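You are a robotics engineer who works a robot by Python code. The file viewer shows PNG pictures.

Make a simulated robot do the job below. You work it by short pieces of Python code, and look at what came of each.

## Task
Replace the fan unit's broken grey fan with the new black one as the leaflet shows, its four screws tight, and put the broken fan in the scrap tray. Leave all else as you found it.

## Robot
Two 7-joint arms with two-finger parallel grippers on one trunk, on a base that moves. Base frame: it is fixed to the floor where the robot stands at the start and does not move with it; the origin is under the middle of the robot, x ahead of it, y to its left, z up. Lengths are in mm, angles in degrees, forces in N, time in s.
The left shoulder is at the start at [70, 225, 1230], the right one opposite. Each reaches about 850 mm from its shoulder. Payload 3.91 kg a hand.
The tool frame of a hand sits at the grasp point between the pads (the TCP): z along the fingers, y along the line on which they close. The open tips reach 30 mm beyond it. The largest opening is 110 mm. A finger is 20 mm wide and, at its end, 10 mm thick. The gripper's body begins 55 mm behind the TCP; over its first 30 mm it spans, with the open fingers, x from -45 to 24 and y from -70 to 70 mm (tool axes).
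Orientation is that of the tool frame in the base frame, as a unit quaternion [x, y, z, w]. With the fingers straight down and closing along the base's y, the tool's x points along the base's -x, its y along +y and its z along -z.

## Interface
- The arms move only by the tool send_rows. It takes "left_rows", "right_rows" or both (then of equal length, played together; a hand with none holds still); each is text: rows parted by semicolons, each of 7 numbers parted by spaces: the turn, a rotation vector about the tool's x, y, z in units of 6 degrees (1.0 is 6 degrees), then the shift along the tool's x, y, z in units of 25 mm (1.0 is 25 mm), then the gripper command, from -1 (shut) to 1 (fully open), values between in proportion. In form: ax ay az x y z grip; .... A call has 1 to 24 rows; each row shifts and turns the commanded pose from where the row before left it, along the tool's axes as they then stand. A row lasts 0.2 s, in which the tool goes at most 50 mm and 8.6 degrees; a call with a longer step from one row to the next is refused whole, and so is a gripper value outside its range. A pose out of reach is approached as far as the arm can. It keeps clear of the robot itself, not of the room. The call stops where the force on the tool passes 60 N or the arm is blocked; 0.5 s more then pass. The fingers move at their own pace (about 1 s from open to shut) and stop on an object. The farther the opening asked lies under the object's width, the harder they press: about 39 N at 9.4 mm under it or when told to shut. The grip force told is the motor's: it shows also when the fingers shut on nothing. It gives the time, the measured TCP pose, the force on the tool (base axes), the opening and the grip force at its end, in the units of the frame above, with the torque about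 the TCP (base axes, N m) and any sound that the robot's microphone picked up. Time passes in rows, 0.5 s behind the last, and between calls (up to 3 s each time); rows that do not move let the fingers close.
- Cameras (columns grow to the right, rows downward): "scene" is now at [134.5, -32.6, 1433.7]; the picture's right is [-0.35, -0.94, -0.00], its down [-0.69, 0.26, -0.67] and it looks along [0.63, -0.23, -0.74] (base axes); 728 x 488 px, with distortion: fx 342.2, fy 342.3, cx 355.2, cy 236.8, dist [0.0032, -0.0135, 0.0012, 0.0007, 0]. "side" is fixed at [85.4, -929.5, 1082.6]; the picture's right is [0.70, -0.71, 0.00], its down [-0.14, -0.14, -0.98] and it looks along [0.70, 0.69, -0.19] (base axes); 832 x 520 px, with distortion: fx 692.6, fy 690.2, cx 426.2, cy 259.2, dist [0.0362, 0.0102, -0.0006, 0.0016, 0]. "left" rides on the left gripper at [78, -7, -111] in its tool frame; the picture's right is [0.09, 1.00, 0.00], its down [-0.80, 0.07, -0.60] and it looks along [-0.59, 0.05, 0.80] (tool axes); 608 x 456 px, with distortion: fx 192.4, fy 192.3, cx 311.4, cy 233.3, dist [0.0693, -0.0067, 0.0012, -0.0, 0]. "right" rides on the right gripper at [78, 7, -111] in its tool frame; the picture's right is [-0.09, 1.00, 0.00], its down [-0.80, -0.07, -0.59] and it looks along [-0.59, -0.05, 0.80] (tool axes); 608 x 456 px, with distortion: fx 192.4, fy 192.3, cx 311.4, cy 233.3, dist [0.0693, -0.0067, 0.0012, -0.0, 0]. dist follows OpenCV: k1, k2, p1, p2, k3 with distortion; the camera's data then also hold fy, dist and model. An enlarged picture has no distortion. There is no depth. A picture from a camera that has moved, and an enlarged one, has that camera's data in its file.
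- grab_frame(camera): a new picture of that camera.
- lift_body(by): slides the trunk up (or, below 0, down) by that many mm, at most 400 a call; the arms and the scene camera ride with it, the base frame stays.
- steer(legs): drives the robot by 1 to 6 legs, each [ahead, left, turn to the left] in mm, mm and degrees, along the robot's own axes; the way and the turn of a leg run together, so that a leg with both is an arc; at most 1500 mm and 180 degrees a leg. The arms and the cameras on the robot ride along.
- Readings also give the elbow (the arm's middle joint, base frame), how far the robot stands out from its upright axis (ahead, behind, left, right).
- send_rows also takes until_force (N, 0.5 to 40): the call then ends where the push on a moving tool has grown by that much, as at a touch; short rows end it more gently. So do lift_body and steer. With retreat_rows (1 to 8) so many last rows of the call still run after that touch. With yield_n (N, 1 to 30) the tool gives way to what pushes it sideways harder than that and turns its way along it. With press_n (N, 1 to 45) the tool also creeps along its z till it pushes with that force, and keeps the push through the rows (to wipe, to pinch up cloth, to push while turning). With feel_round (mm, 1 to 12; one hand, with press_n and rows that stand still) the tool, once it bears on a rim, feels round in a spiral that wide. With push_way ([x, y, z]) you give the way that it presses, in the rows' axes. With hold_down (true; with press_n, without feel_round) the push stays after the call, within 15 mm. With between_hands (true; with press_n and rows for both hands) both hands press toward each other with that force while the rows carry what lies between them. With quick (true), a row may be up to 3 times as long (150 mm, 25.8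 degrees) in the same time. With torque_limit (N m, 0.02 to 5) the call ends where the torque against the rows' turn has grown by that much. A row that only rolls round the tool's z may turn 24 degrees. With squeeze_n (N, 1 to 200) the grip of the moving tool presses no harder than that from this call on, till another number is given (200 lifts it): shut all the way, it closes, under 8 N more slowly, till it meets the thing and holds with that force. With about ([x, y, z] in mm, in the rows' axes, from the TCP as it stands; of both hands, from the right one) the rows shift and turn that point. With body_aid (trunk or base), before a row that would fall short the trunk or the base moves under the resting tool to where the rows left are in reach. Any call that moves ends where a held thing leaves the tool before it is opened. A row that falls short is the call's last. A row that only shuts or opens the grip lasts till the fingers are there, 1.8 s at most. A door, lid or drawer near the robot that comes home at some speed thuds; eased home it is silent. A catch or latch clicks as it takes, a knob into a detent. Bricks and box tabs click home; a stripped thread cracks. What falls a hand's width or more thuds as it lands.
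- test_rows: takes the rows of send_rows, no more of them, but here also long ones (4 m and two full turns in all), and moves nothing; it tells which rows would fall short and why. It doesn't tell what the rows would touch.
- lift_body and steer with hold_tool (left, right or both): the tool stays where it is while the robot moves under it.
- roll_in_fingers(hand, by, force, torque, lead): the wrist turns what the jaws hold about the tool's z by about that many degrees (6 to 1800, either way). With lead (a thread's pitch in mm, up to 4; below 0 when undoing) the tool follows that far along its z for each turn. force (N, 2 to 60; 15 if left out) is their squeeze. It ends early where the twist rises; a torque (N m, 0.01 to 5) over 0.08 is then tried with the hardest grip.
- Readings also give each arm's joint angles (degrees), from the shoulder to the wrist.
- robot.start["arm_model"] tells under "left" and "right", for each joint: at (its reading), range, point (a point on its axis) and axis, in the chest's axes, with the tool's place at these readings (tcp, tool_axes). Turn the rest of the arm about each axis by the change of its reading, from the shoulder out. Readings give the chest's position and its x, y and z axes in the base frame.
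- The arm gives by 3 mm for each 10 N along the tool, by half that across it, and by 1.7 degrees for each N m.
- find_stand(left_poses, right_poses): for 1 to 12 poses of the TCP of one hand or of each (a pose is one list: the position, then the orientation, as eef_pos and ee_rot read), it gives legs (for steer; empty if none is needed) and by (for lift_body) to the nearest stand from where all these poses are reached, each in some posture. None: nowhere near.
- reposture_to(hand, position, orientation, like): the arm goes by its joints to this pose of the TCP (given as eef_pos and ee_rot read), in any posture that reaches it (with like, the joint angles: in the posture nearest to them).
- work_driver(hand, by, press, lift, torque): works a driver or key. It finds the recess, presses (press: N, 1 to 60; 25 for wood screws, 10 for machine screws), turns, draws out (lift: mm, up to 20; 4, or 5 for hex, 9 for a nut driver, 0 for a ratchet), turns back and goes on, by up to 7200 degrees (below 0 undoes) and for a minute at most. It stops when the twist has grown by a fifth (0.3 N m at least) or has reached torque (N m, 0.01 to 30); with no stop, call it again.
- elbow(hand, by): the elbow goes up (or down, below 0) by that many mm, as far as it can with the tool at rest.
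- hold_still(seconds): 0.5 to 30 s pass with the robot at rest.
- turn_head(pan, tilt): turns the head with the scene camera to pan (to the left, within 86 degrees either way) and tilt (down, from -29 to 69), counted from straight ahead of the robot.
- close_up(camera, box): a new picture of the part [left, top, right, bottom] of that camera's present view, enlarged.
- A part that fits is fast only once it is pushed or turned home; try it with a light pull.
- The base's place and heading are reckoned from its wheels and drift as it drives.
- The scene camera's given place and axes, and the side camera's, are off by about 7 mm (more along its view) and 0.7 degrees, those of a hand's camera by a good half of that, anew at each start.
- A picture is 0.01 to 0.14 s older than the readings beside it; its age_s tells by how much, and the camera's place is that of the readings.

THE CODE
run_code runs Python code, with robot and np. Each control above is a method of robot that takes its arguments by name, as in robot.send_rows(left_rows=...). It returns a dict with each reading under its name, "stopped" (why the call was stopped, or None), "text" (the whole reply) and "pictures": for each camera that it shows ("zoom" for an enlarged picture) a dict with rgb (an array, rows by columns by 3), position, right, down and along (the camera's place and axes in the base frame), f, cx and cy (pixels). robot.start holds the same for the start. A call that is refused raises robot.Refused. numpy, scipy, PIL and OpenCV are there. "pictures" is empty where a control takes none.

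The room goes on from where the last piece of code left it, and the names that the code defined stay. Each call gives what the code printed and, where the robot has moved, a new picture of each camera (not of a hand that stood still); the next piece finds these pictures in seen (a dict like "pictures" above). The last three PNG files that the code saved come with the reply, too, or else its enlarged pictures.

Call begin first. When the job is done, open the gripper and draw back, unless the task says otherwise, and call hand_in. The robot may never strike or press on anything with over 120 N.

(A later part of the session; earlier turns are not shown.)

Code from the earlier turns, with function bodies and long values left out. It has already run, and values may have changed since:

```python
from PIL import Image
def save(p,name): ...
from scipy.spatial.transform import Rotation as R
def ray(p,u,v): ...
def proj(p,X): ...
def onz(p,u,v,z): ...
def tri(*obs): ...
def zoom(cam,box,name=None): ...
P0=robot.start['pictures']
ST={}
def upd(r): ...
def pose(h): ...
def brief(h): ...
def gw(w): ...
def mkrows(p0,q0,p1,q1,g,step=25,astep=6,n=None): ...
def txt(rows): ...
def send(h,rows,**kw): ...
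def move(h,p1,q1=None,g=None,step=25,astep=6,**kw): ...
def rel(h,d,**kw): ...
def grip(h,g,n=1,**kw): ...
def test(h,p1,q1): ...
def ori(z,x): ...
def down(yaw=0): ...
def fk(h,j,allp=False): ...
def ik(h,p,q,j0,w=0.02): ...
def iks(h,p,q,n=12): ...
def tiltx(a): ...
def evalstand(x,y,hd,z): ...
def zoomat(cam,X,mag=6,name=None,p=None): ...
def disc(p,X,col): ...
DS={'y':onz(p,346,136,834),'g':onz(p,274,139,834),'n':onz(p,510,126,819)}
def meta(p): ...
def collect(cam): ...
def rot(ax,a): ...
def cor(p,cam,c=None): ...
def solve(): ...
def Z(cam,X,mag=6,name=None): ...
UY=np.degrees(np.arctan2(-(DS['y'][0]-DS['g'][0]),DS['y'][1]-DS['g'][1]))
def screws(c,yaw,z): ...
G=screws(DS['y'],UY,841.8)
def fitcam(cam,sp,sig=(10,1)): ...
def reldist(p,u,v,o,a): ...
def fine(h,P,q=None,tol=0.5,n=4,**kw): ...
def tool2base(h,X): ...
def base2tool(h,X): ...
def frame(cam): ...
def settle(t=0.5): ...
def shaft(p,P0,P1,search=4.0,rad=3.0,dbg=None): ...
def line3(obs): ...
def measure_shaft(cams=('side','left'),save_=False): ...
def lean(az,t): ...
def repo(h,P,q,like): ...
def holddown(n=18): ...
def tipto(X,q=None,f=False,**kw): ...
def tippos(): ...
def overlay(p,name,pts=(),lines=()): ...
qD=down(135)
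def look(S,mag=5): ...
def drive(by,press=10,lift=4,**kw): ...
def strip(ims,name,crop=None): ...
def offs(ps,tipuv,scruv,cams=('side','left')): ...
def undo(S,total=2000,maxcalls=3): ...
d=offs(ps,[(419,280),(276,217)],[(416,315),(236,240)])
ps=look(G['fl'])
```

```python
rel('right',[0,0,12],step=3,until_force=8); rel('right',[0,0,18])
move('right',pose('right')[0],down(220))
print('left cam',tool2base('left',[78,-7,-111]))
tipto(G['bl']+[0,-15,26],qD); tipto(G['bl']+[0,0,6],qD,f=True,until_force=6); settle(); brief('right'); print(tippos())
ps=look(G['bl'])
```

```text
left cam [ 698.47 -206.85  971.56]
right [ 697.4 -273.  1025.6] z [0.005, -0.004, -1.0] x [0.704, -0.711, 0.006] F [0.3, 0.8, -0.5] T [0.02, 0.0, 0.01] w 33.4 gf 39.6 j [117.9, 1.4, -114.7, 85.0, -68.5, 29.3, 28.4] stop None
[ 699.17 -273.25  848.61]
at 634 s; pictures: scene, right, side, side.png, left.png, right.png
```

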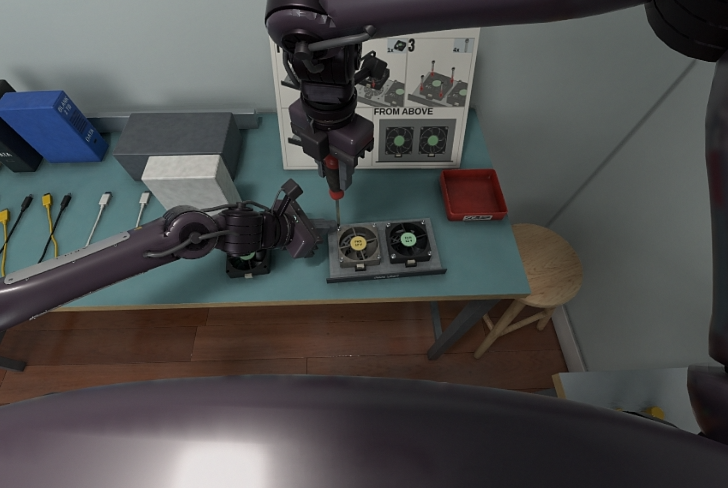

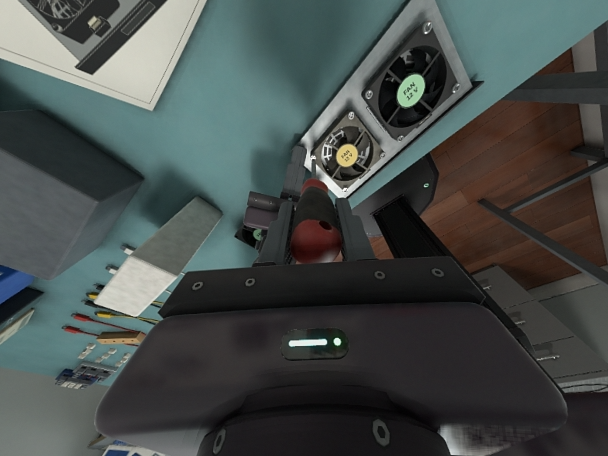

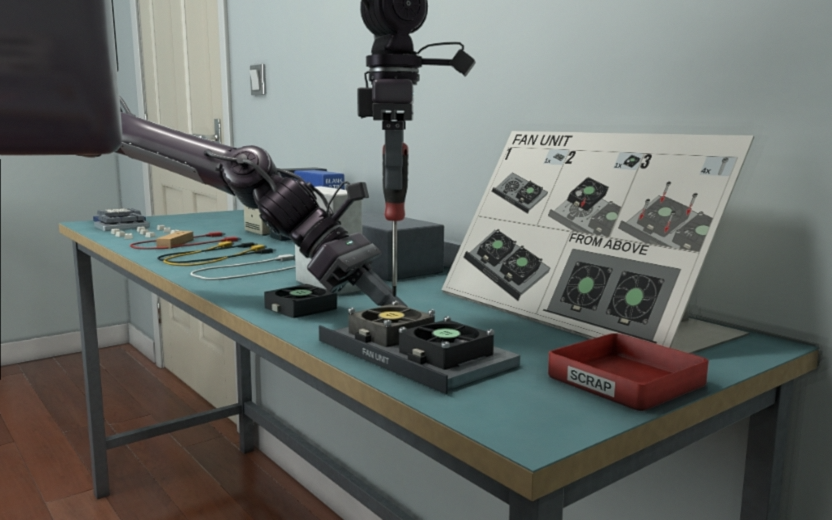

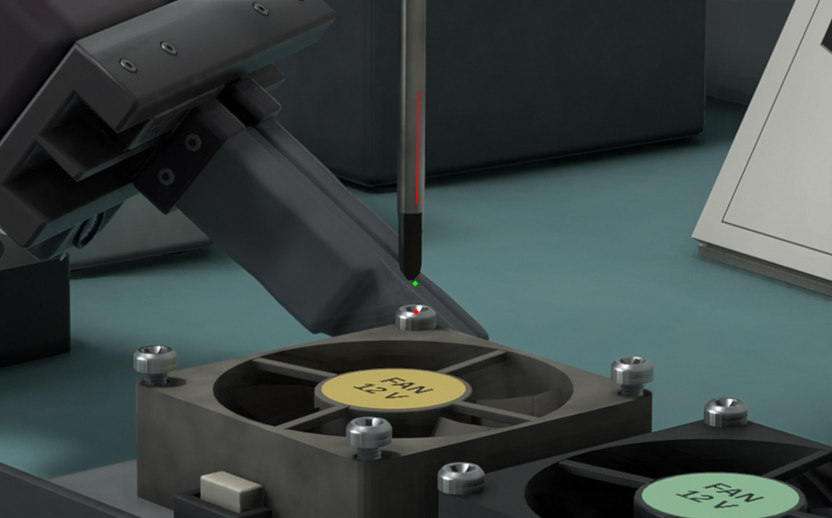

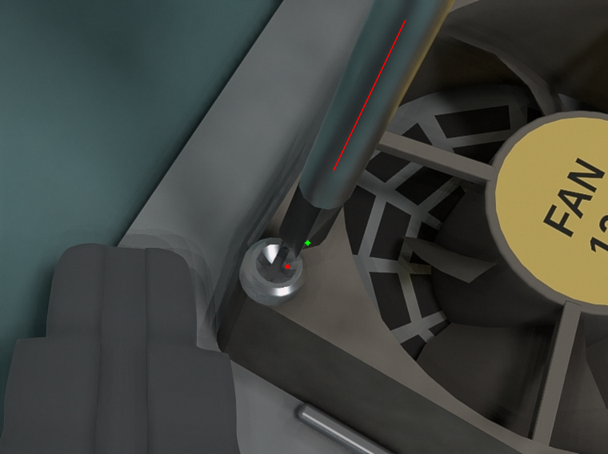

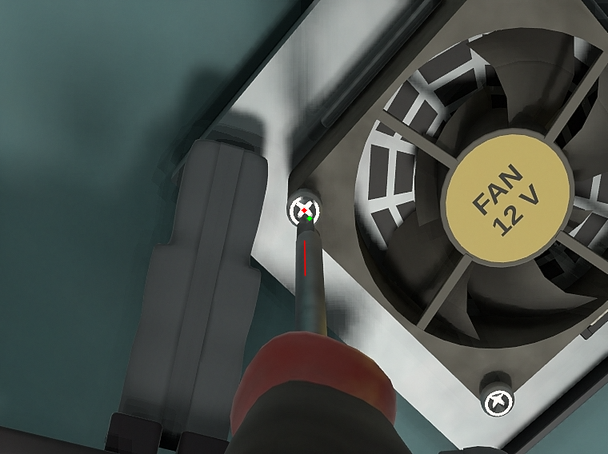

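```python
rel('right',[1.7,-0.2,-1.5]); settle()
ps=look(G['bl']); strip([ps['side']['rgb'][140:380,316:516],ps['left']['rgb'][120:360,154:454],ps['right']['rgb'][120:360,204:404]],'c.png')
undo(G['bl'],1750)
brief('right'); brief('left')
```

```text
drive {'turned': -729.0} stopped: None | tail: ['turned: -729.0'] pos [ 699.  -273.8 1022.1] z [0.0, 0.01] wall 116
drive {'turned': -913.0} stopped: None | tail: ['turned: -913.0'] pos [ 698.6 -273.2 1024. ] z [0.002, 0.007] wall 131
drive {'turned': -359.0} stopped: None | tail: ['turned: -359.0'] pos [ 698.7 -273.9 1019.6] z [0.006, 0.009] wall 44
right [ 698.7 -273.9 1019.6] z [0.006, 0.009, -1.0] x [0.377, 0.926, 0.011] F [0.5, 0.4, 0.2] T [-0.01, -0.08, -0.02] w 33.3 gf 38.7 j [133.7, -6.8, -136.1, 91.4, -35.8, 41.7, -66.8] stop None
left [ 709.1 -244.   841.3] z [0.333, -0.707, -0.624] x [0.26, -0.567, 0.782] F [-0.6, -0.9, 17.0] T [-0.28, -0.13, -0.04] w 0.2 gf 30.5 j [36.3, 53.0, -68.8, 106.6, -21.9, -12.9, -125.5] stop None
at 760 s; pictures: scene, right, side, c.png, a.png, b.png
```

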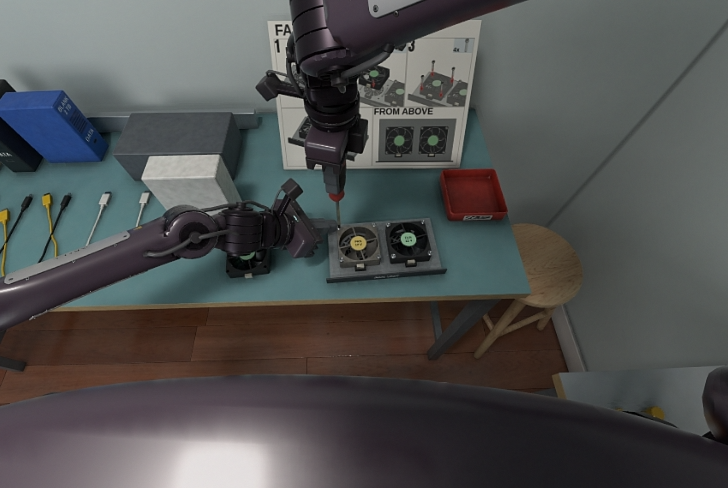

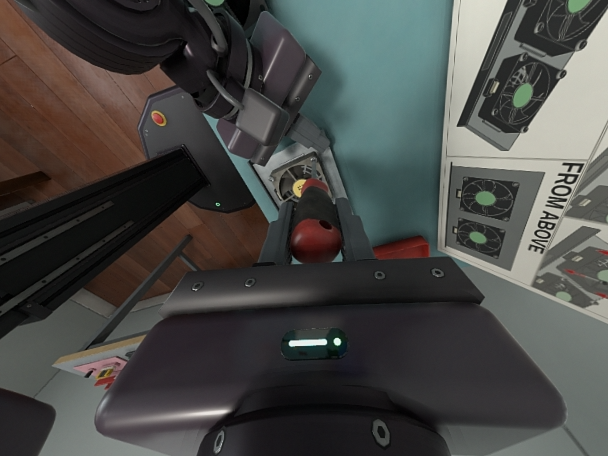

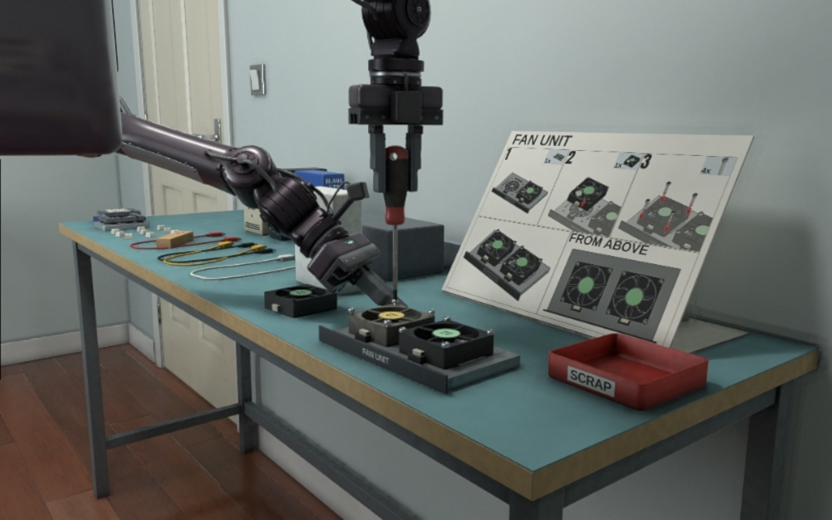

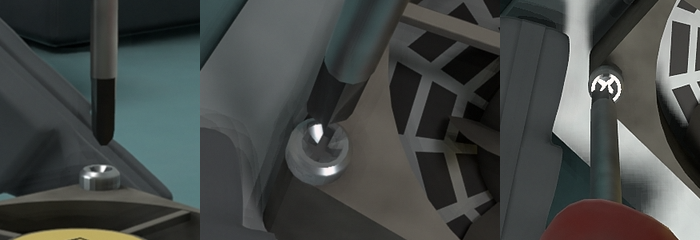

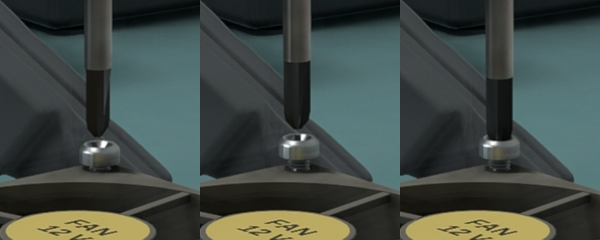

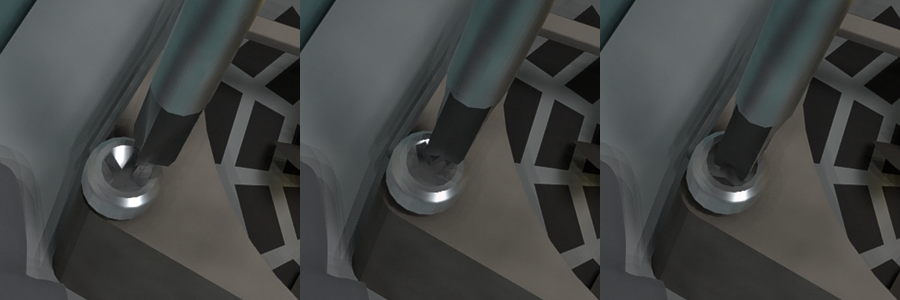

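```python
rel('right',[0,0,12],step=3,until_force=8); rel('right',[0,-20,30])
move('right',[700,-400,1080],down(170)); move('right',[690,-520,1080],down(100)); brief('right')
rel('left',[0,0,12],step=3); rel('left',[-10,20,60]); brief('left')
qF=down(180+UY)
def simpath(h,P,q,n=8):
    p0,q0=pose(h); j=np.array(ST[h+'_joint angles']); dv=(q0.inv()*q).as_rotvec()
    for i in range(1,n+1):
        j,e=ik(h,p0+(np.array(P)-p0)*i/n,q0*R.from_rotvec(dv*i/n),j); print(np.round(j),round(e,1))
simpath('left',[662,-290,930],qF,4)
```

```text
right [ 691.3 -517.9 1080.4] z [-0.004, -0.002, -1.0] x [0.178, -0.984, 0.001] F [-0.2, -0.2, -0.2] T [-0.03, 0.02, -0.01] w 33.3 gf 38.9 j [129.1, 33.0, -125.8, 93.7, -76.0, 31.1, 33.9] stop None
left [ 696.5 -222.5  902.5] z [0.325, -0.692, -0.644] x [0.274, -0.583, 0.765] F [-0.3, -0.1, 0.0] T [0.01, 0.01, -0.01] w 0.2 gf 30.5 j [39.7, 61.2, -64.4, 118.1, -30.2, -14.5, -116.1] stop None
[ 57.  53. -75. 119. -46. -28. -84.] 0.0
[  86.   39. -100.  115.  -58.  -23.  -43.] 0.0
[ 103.   22. -113.  107.  -61.   -5.  -14.] 0.0
[ 109.   10. -119.   97.  -62.   15.    3.] 0.0
at 770 s; pictures: scene, right, left, side
```

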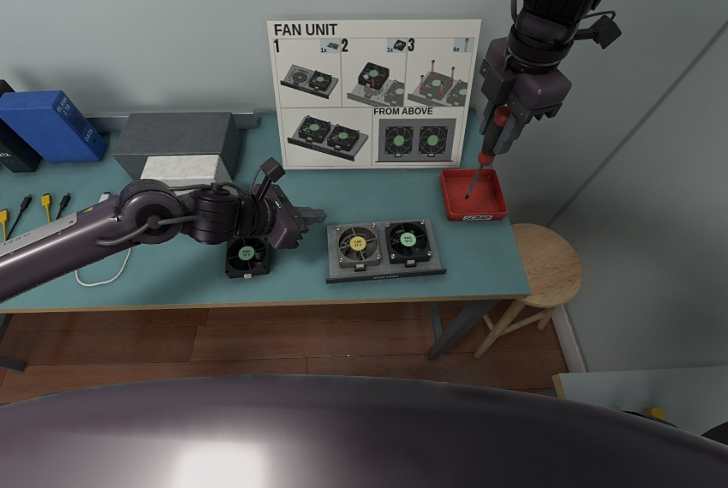

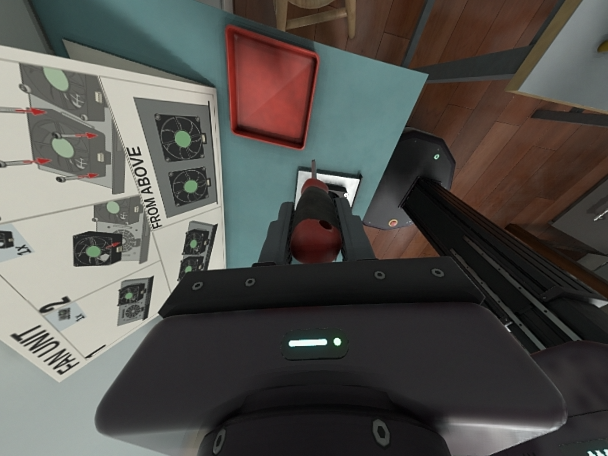

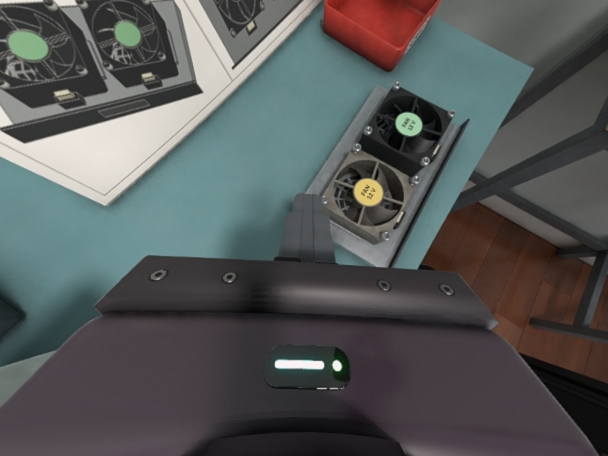

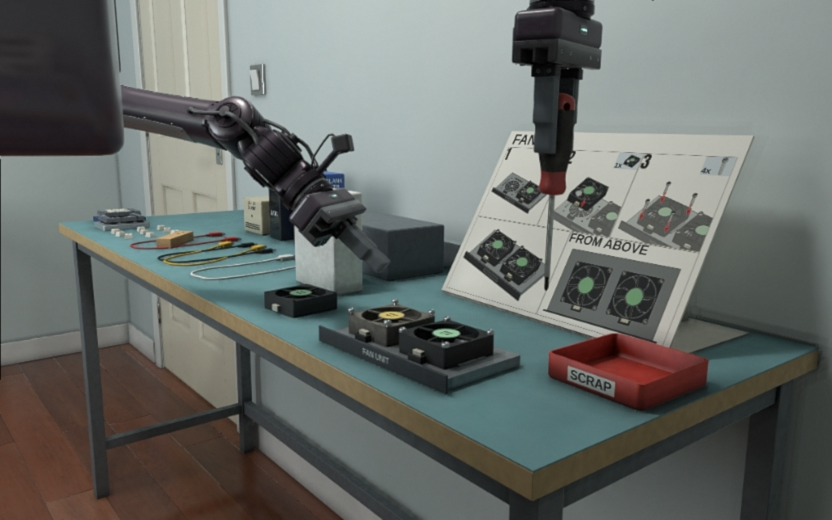

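```python
move('right',[620,-530,1070],down(215))
move('left',[662,-290,930],qF,g=gw(89))
fine('left',[DS['y'][0],DS['y'][1],880],qF); settle(); brief('left')
A=Z('left',DS['y'],2.2,'a.png'); C=Z('side',DS['y']+[0,-10,10],5,'b.png'); B=Z('right',DS['y']+[0,0,10],4,'c.png')
e=disc(A,DS['y'],'y'); print(onz(A,*e.mean(0),837.9), base2tool('left',onz(A,*e.mean(0),837.9)))
```

```text
left [ 662.2 -305.9  880.5] z [0.004, -0.0, -1.0] x [0.999, -0.052, 0.004] F [-0.5, -0.2, -0.3] T [0.01, -0.01, -0.02] w 88.9 gf 0.1 j [92.0, 10.3, -108.9, 89.1, -71.4, 2.0, -4.2] stop None
[ 663.86 -304.8   837.9 ] [ 1.43 -1.18 42.61]
at 780 s; pictures: scene, right, left, side, a.png, b.png
```

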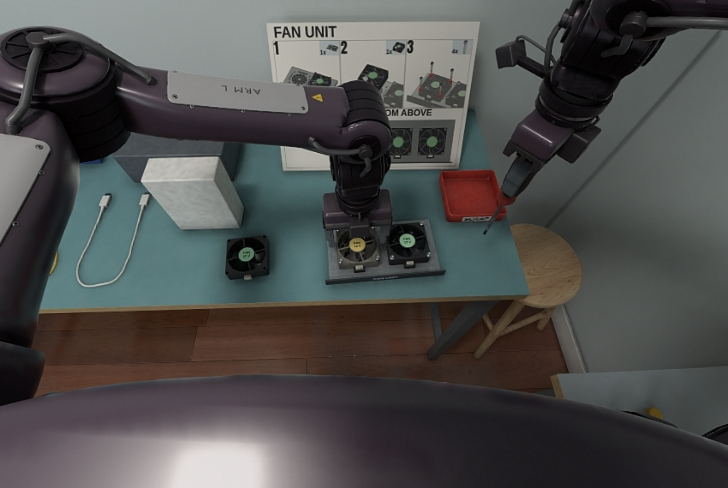

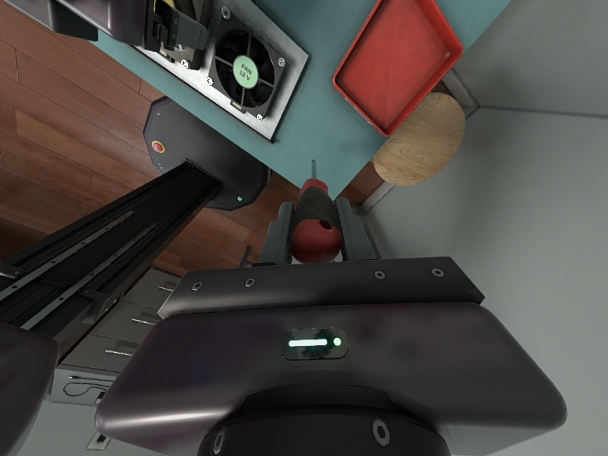

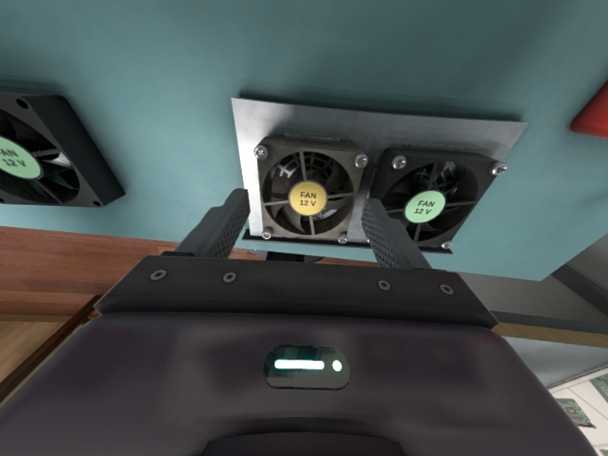

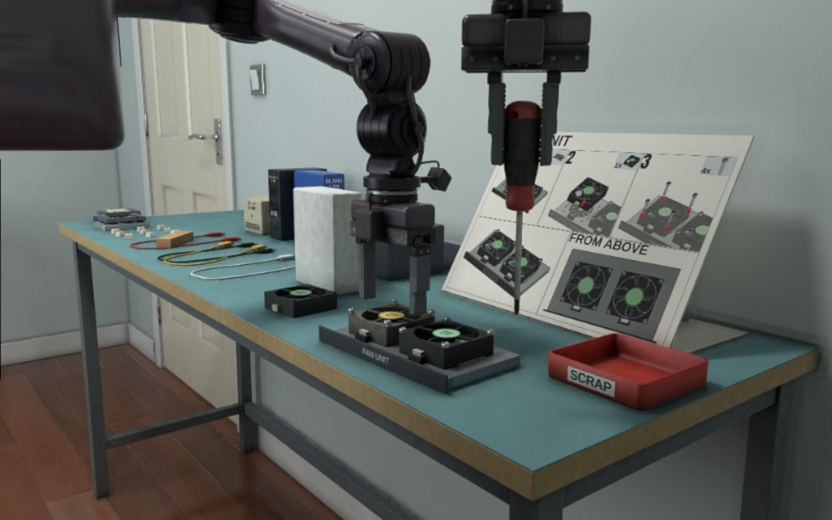

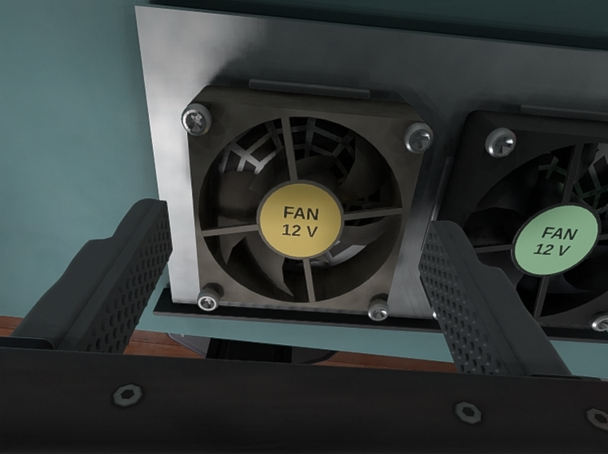

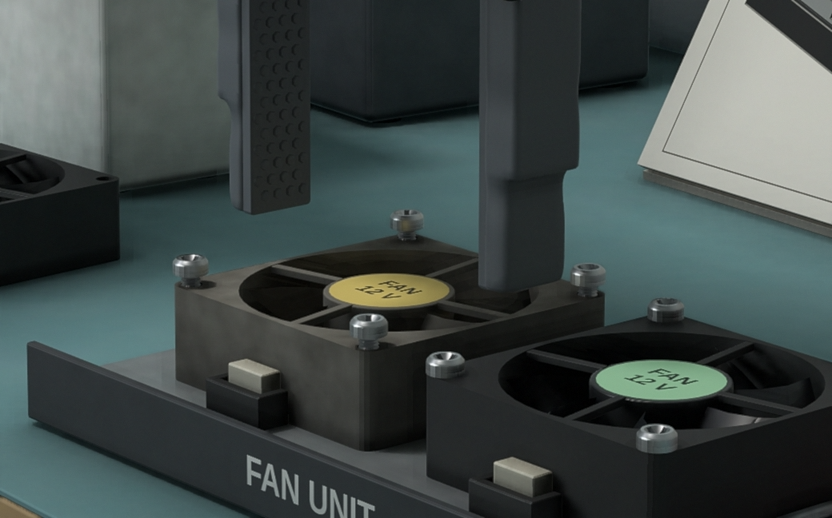

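```python
rel('left',[1.2,1.0,-10]); r=rel('left',[0,0,-19.5],until_force=5,step=5); settle(); brief('left')
if not r['stopped']:
    grip('left',-1,squeeze_n=25); settle(); brief('left')
    SEAT=pose('left')
    REF_A=Z('left',DS['y'],2.2,'a.png'); REF_C=Z('side',DS['y']+[-10,0,-5],6,'b.png')
    e=disc(REF_A,DS['y'],'y'); print(onz(REF_A,*e.mean(0),837.9), base2tool('left',onz(REF_A,*e.mean(0),837.9)))
```

```text
left [ 664.9 -306.5  851.3] z [0.004, -0.0, -1.0] x [0.999, -0.052, 0.004] F [0.4, 0.1, 0.5] T [-0.02, 0.05, 0.0] w 88.9 gf 0.0 j [88.9, 9.3, -110.9, 86.2, -68.7, 0.0, -5.8] stop None
left [ 664.9 -306.8  851.7] z [-0.002, 0.004, -1.0] x [0.999, -0.054, -0.002] F [-0.3, -0.1, -1.1] T [-0.04, -0.02, -0.02] w 78.9 gf 23.3 j [89.0, 9.1, -110.9, 85.9, -68.9, 0.3, -5.9] stop None
[ 662.53 -303.73  837.9 ] [-2.5  -2.88 13.82]
at 784 s; pictures: scene, left, side, a.png, b.png
```

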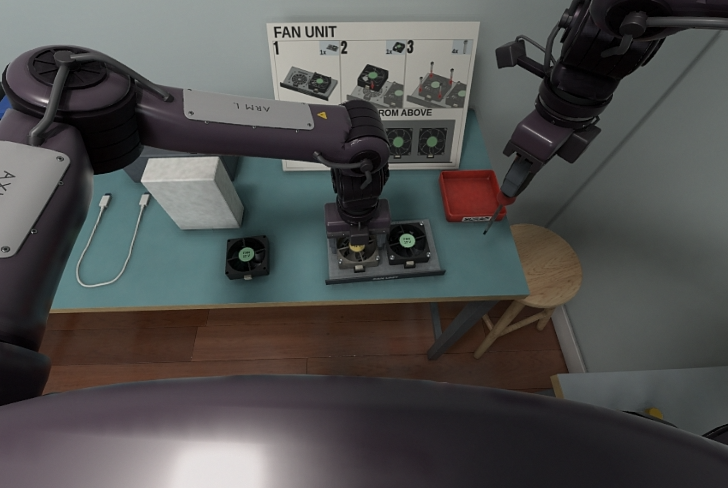

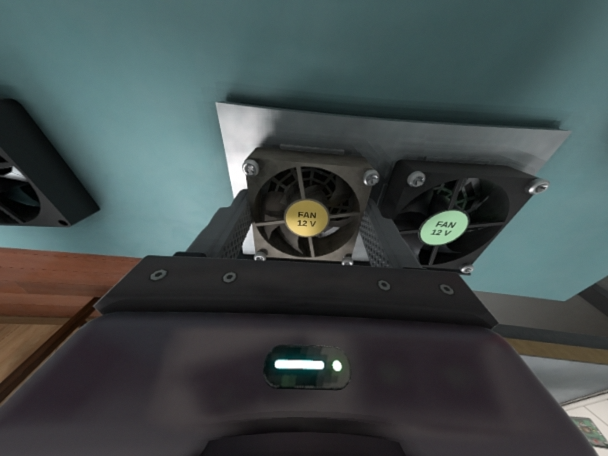

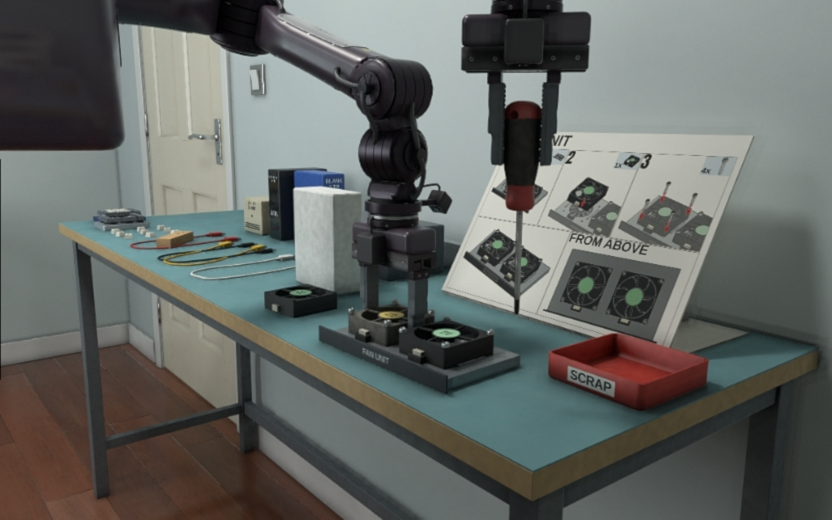

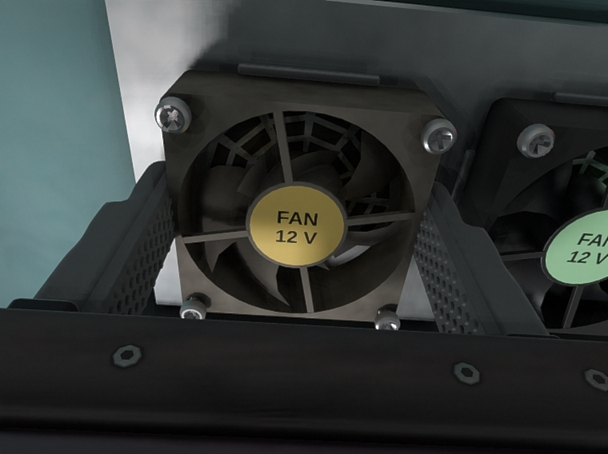

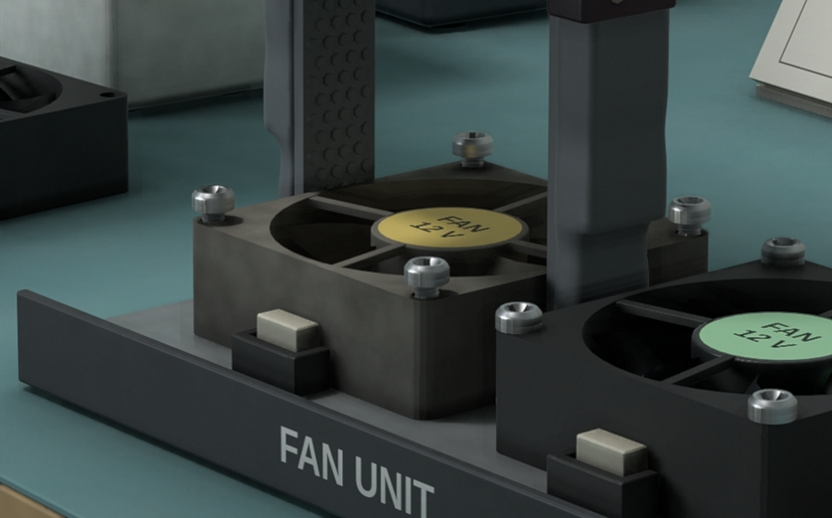

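```python
TC={}
for h in('left','right'):
    p=P0[h]; q=R.from_quat(robot.start[h+'_ee_rot'])
    TC[h]=(q.inv().apply(p['position']-np.array(robot.start[h+'_eef_pos'])),q.inv().apply(np.stack([p['right'],p['down'],p['along']])))
    print(TC[h][0],np.round(TC[h][1],4).tolist())
def toolcam(p,h):
    q=dict(p); q['position']=TC[h][0]; q['right'],q['down'],q['along']=TC[h][1]; return cor(q,h)
a=[]
for i in range(3):
    r=rel('left',[0,0,3],step=1,until_force=7); settle(); brief('left')
    a.append(Z('side',DS['y']+[-10,0,-5],6)['rgb'][100:450,150:750])
    if r['stopped']: break
Image.fromarray(np.concatenate(a,0)).save('a.png')
```

```text
[  77.81   -6.72 -110.81] [[0.0851, 0.9964, 0.0011], [-0.8017, 0.0691, -0.5938], [-0.5916, 0.0497, 0.8046]]
[  78.52    7.1  -111.44] [[-0.0898, 0.996, -0.0002], [-0.7994, -0.0722, -0.5964], [-0.594, -0.0534, 0.8027]]
left [ 664.4 -305.6  855. ] z [-0.002, 0.004, -1.0] x [0.999, -0.054, -0.002] F [0.2, 0.2, 0.6] T [-0.02, -0.01, 0.02] w 78.9 gf 23.2 j [89.2, 9.2, -110.7, 86.2, -69.3, 0.5, -5.8] stop None
left [ 664.3 -306.3  855.8] z [-0.0, -0.002, -1.0] x [0.999, -0.054, 0.0] F [0.2, 0.4, -0.9] T [0.0, -0.02, 0.01] w 78.9 gf 22.9 j [89.5, 9.7, -110.5, 87.0, -69.2, 0.2, -5.6] stop None
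left [ 662.8 -304.9  859.5] z [-0.0, -0.002, -1.0] x [0.999, -0.054, 0.0] F [0.9, 0.6, -1.7] T [-0.01, -0.02, -0.01] w 78.9 gf 22.9 j [89.8, 9.9, -110.2, 87.3, -69.5, 0.4, -5.4] stop None
at 788 s; pictures: scene, left, side, a.png
```

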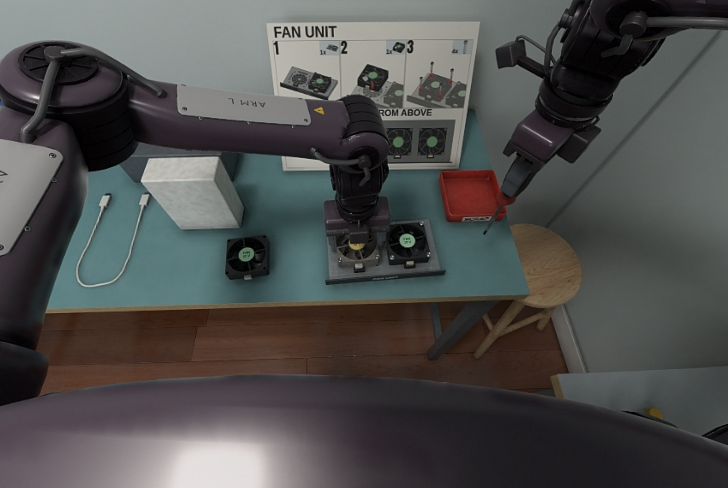

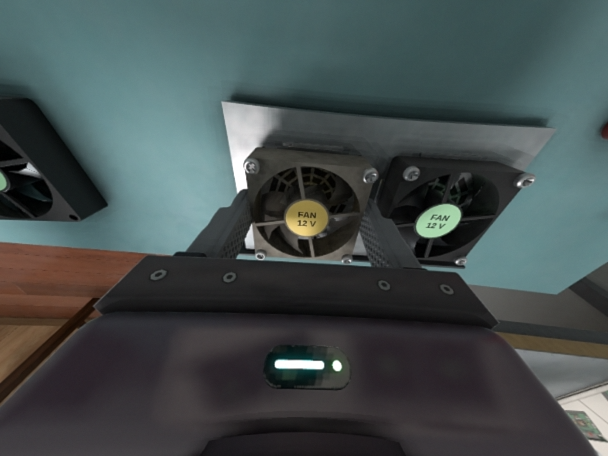

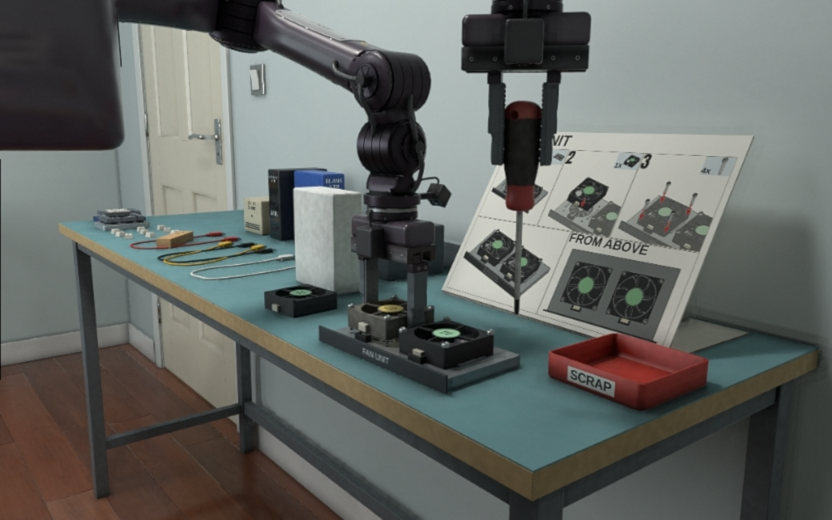

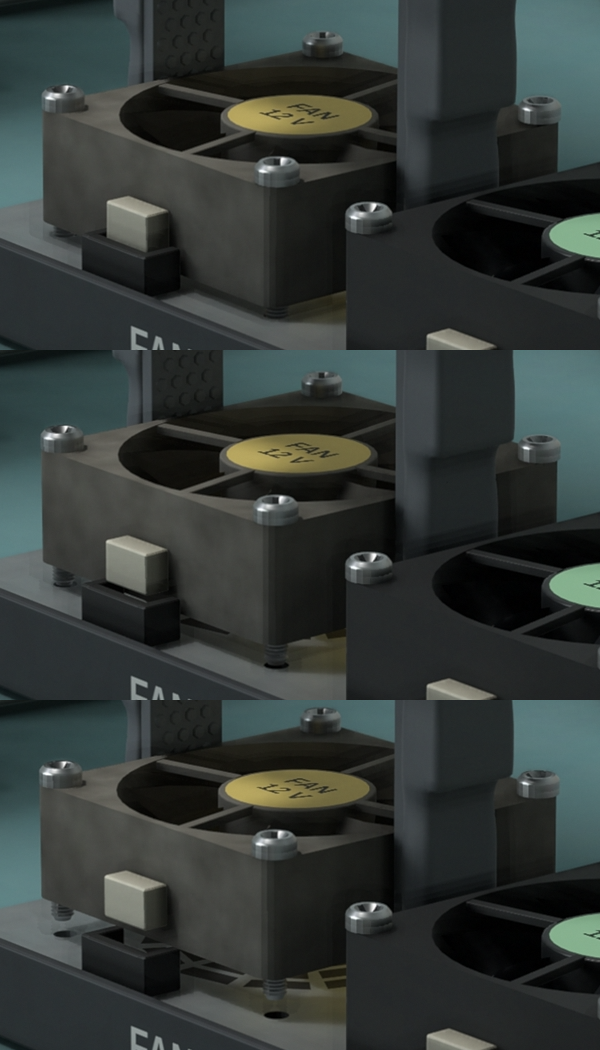

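```python
rel('left',[0,0,20],step=5,until_force=7); rel('left',[0,0,30]); 
move('left',[650,-190,915]); settle(); brief('left')
ps_=frame('scene')
off=onz(ps_,247,254,823.8)-DS['n']; print('scene offset',off)
for nm,uv in [('cable',(150,200)),('cable',(125,265)),('cable',(112,283)),('edge',(150,306)),('edge',(247,303)),('box',(178,228)),('box',(241,226))]: print(nm,onz(ps_,*uv,798.5)-off*[1,1,0])
C=Z('side',[662,-306,815],6,'a.png'); A=Z('left',[662,-306,815],3,'b.png'); S=Z('scene',[662,-306,815],6,'c.png')
```

```text
left [ 648.1 -188.4  915.9] z [-0.0, -0.004, -1.0] x [0.999, -0.054, 0.0] F [0.2, -0.4, -1.5] T [-0.01, 0.01, -0.01] w 78.9 gf 22.4 j [100.7, 32.6, -113.0, 111.9, -70.5, 1.7, -5.2] stop None
scene offset [-7.28  5.99 -0.05]
cable [862.86 140.38 798.5 ]
cable [704.6  165.24 798.5 ]
cable [668.11 183.22 798.5 ]
edge [609.87 101.9  798.5 ]
edge [590.1  -79.11 798.5 ]
box [778.55  69.39 798.5 ]
box [764.55 -63.61 798.5 ]
at 792 s; pictures: scene, left, side, a.png, b.png, c.png
```

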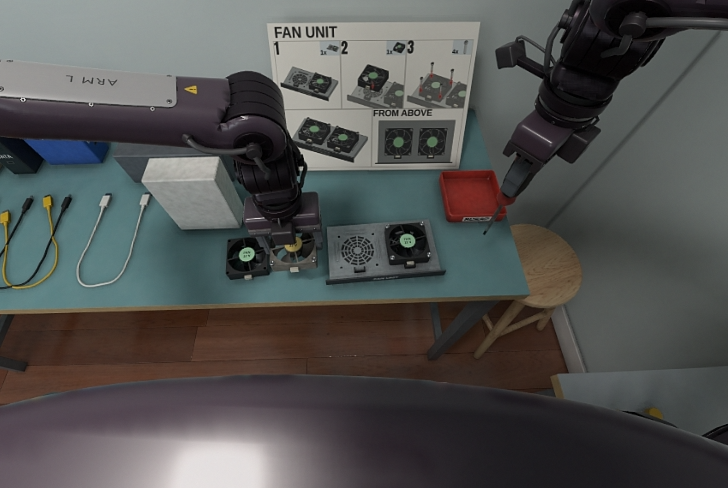

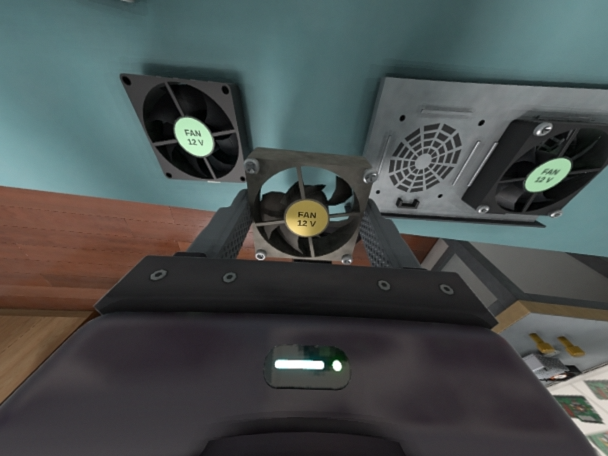

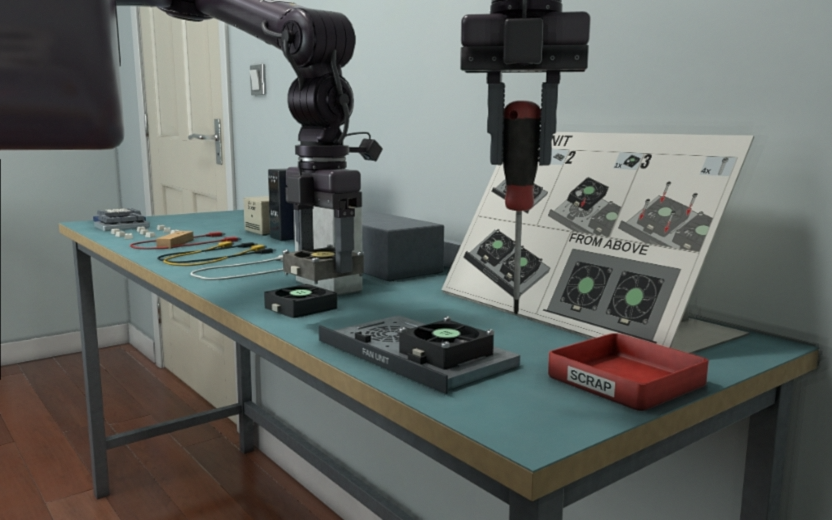

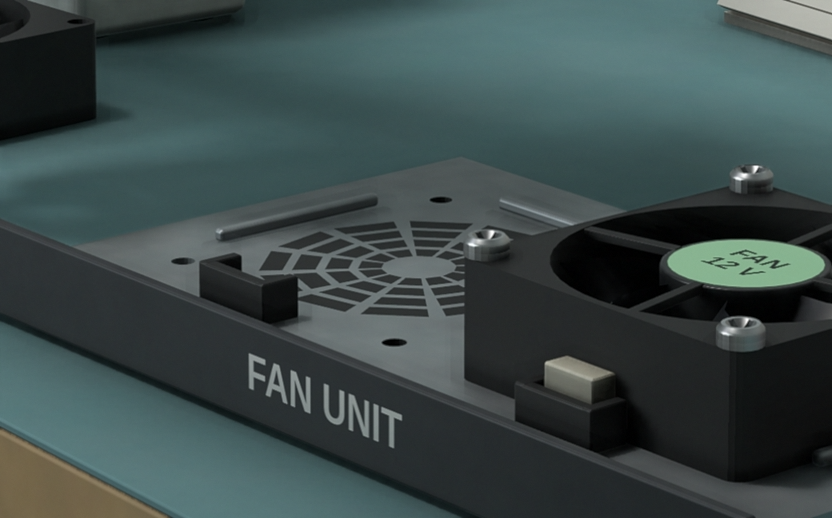

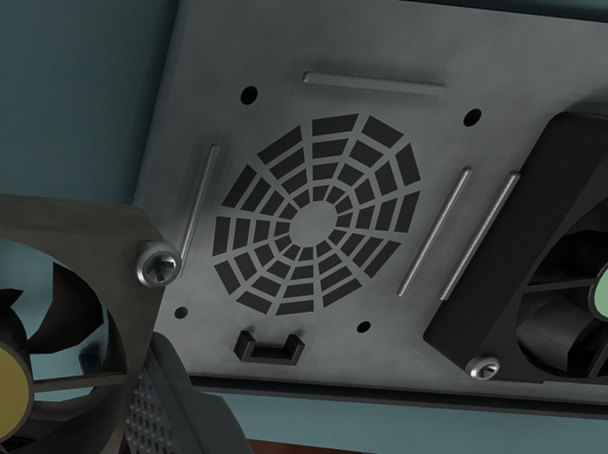

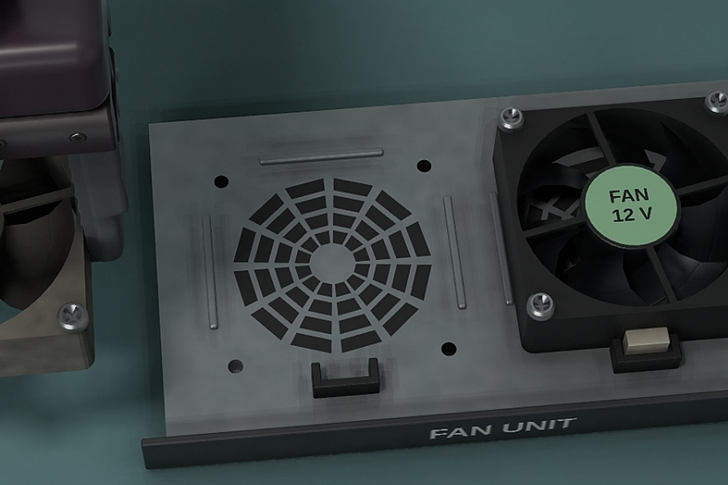

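```python
H={}
for k,a,c in [('fl',(181,313),(182,261)),('fr',(363,327),(394,342)),('bl',(249,95),(441,200))]:
    H[k]=tri((A,*a),(C,*c)); print(k,H[k],onz(C,*c,812.5),G[k])
SEAT_C=C
qO=down(260)
simpath('left',[662,50,915],qO,3)
move('left',[660,-60,925],down(225)); move('left',[665,50,915],qO); brief('left')
move('left',[665,50,855],qO,until_force=5)
r=move('left',[665,50,832],qO,until_force=4,step=2); settle(); brief('left')
C=Z('side',[665,50,815],6,'a.png'); A=Z('left',[665,50,820],2,'b.png')
```

```text
fl (array([ 628.42, -268.32,  813.06]), array([0.44, 0.44])) [ 629.85 -267.25  812.5 ] [ 628.79 -268.51  841.8 ]
fr (array([ 624.3 , -340.  ,  812.94]), array([0.5, 0.5])) [ 625.71 -339.18  812.5 ] [ 624.81 -339.9   841.8 ]
bl (array([ 700.12, -272.32,  813.55]), array([0.32, 0.32])) [ 702.98 -269.7   812.5 ] [ 700.18 -272.49  841.8 ]
[ 107.   45. -121.  117.  -68.    2.   14.] 0.0
[ 106.   61. -120.  118.  -72.   -1.   27.] 0.0
[ 101.   75. -113.  115.  -77.   -3.   39.] 0.0
left [664.1  49.7 913.9] z [-0.001, -0.008, -1.0] x [0.176, 0.984, -0.008] F [0.2, 0.3, -1.4] T [0.0, 0.04, 0.0] w 78.9 gf 22.9 j [101.2, 75.8, -114.2, 114.9, -76.3, -2.9, 38.0] stop None
STOP stopped in row 13 (left hand): the force on the tool changed by as much as was asked; the commanded pose now lies on the row's line, as far along as the tool got
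left [665.3  49.7 837.5] z [-0.002, -0.001, -1.0] x [0.179, 0.984, -0.002] F [0.1, 1.0, -0.7] T [0.02, 0.0, 0.0] w 78.9 gf 22.4 j [92.5, 70.9, -120.1, 108.5, -63.1, -7.8, 35.4] stop None
at 803 s; pictures: scene, left, side, a.png, b.png
```

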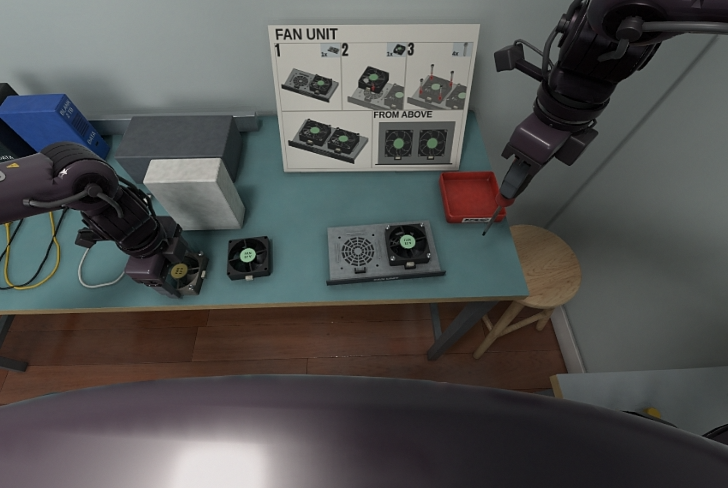

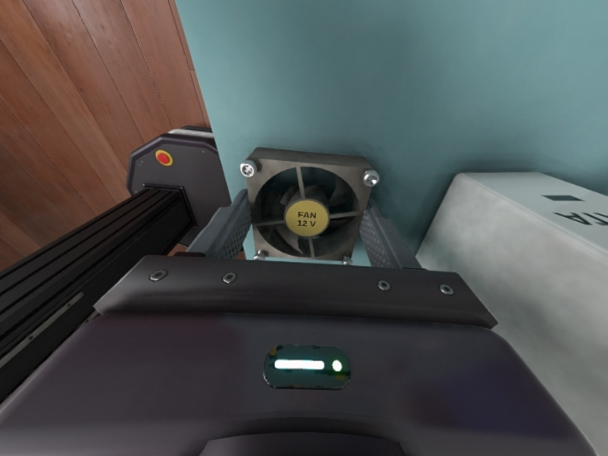

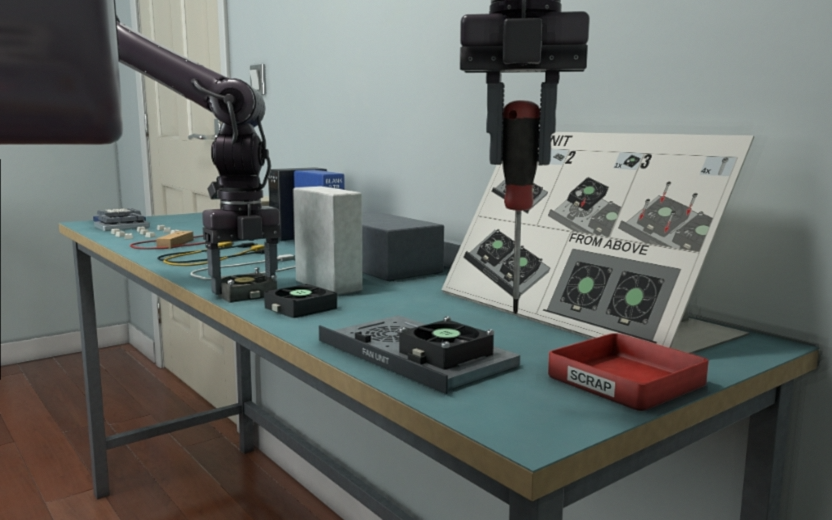

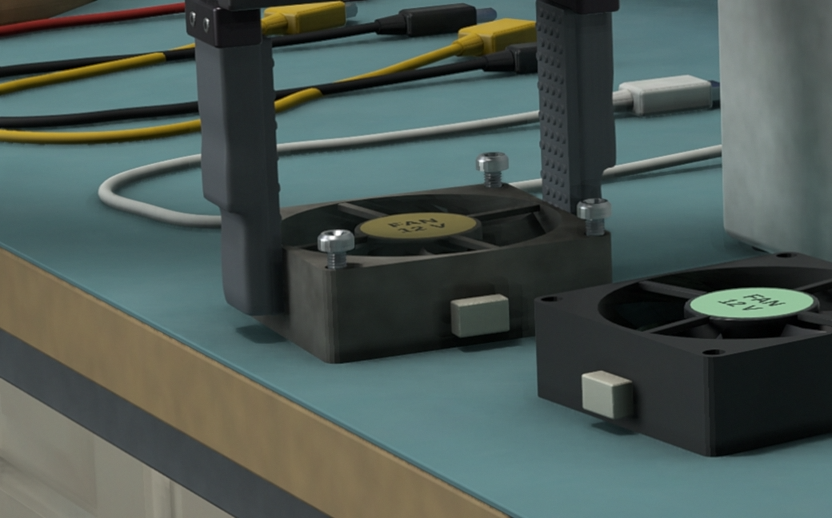

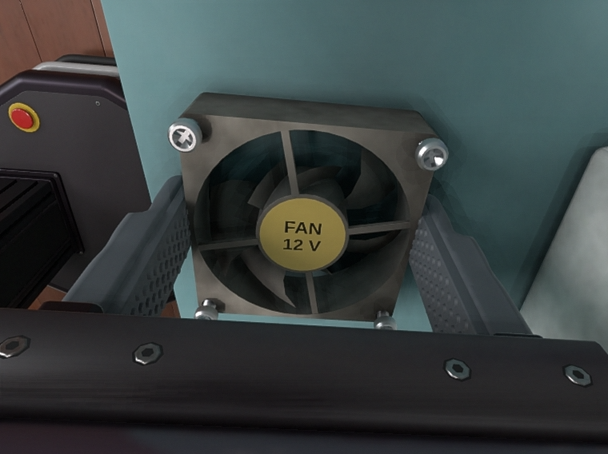

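```python
OLDP=pose('left')
grip('left',gw(100)); rel('left',[0,0,30],step=10); rel('left',[0,0,50])
move('left',[675,-110,925],down(260)); settle(); brief('left')
A=Z('left',DS['n'],3,'a.png'); C=Z('side',DS['n'],6,'b.png'); A0=cor(frame('left'),'left')
```

```text
left [ 676.8 -109.5  922.6] z [-0.003, 0.0, -1.0] x [0.179, 0.984, -0.0] F [-0.6, -0.5, -0.5] T [0.01, -0.01, -0.01] w 100.1 gf 0.1 j [104.8, 45.9, -116.5, 113.0, -71.5, 3.3, 65.1] stop None
at 809 s; pictures: scene, left, side, a.png, b.png
```

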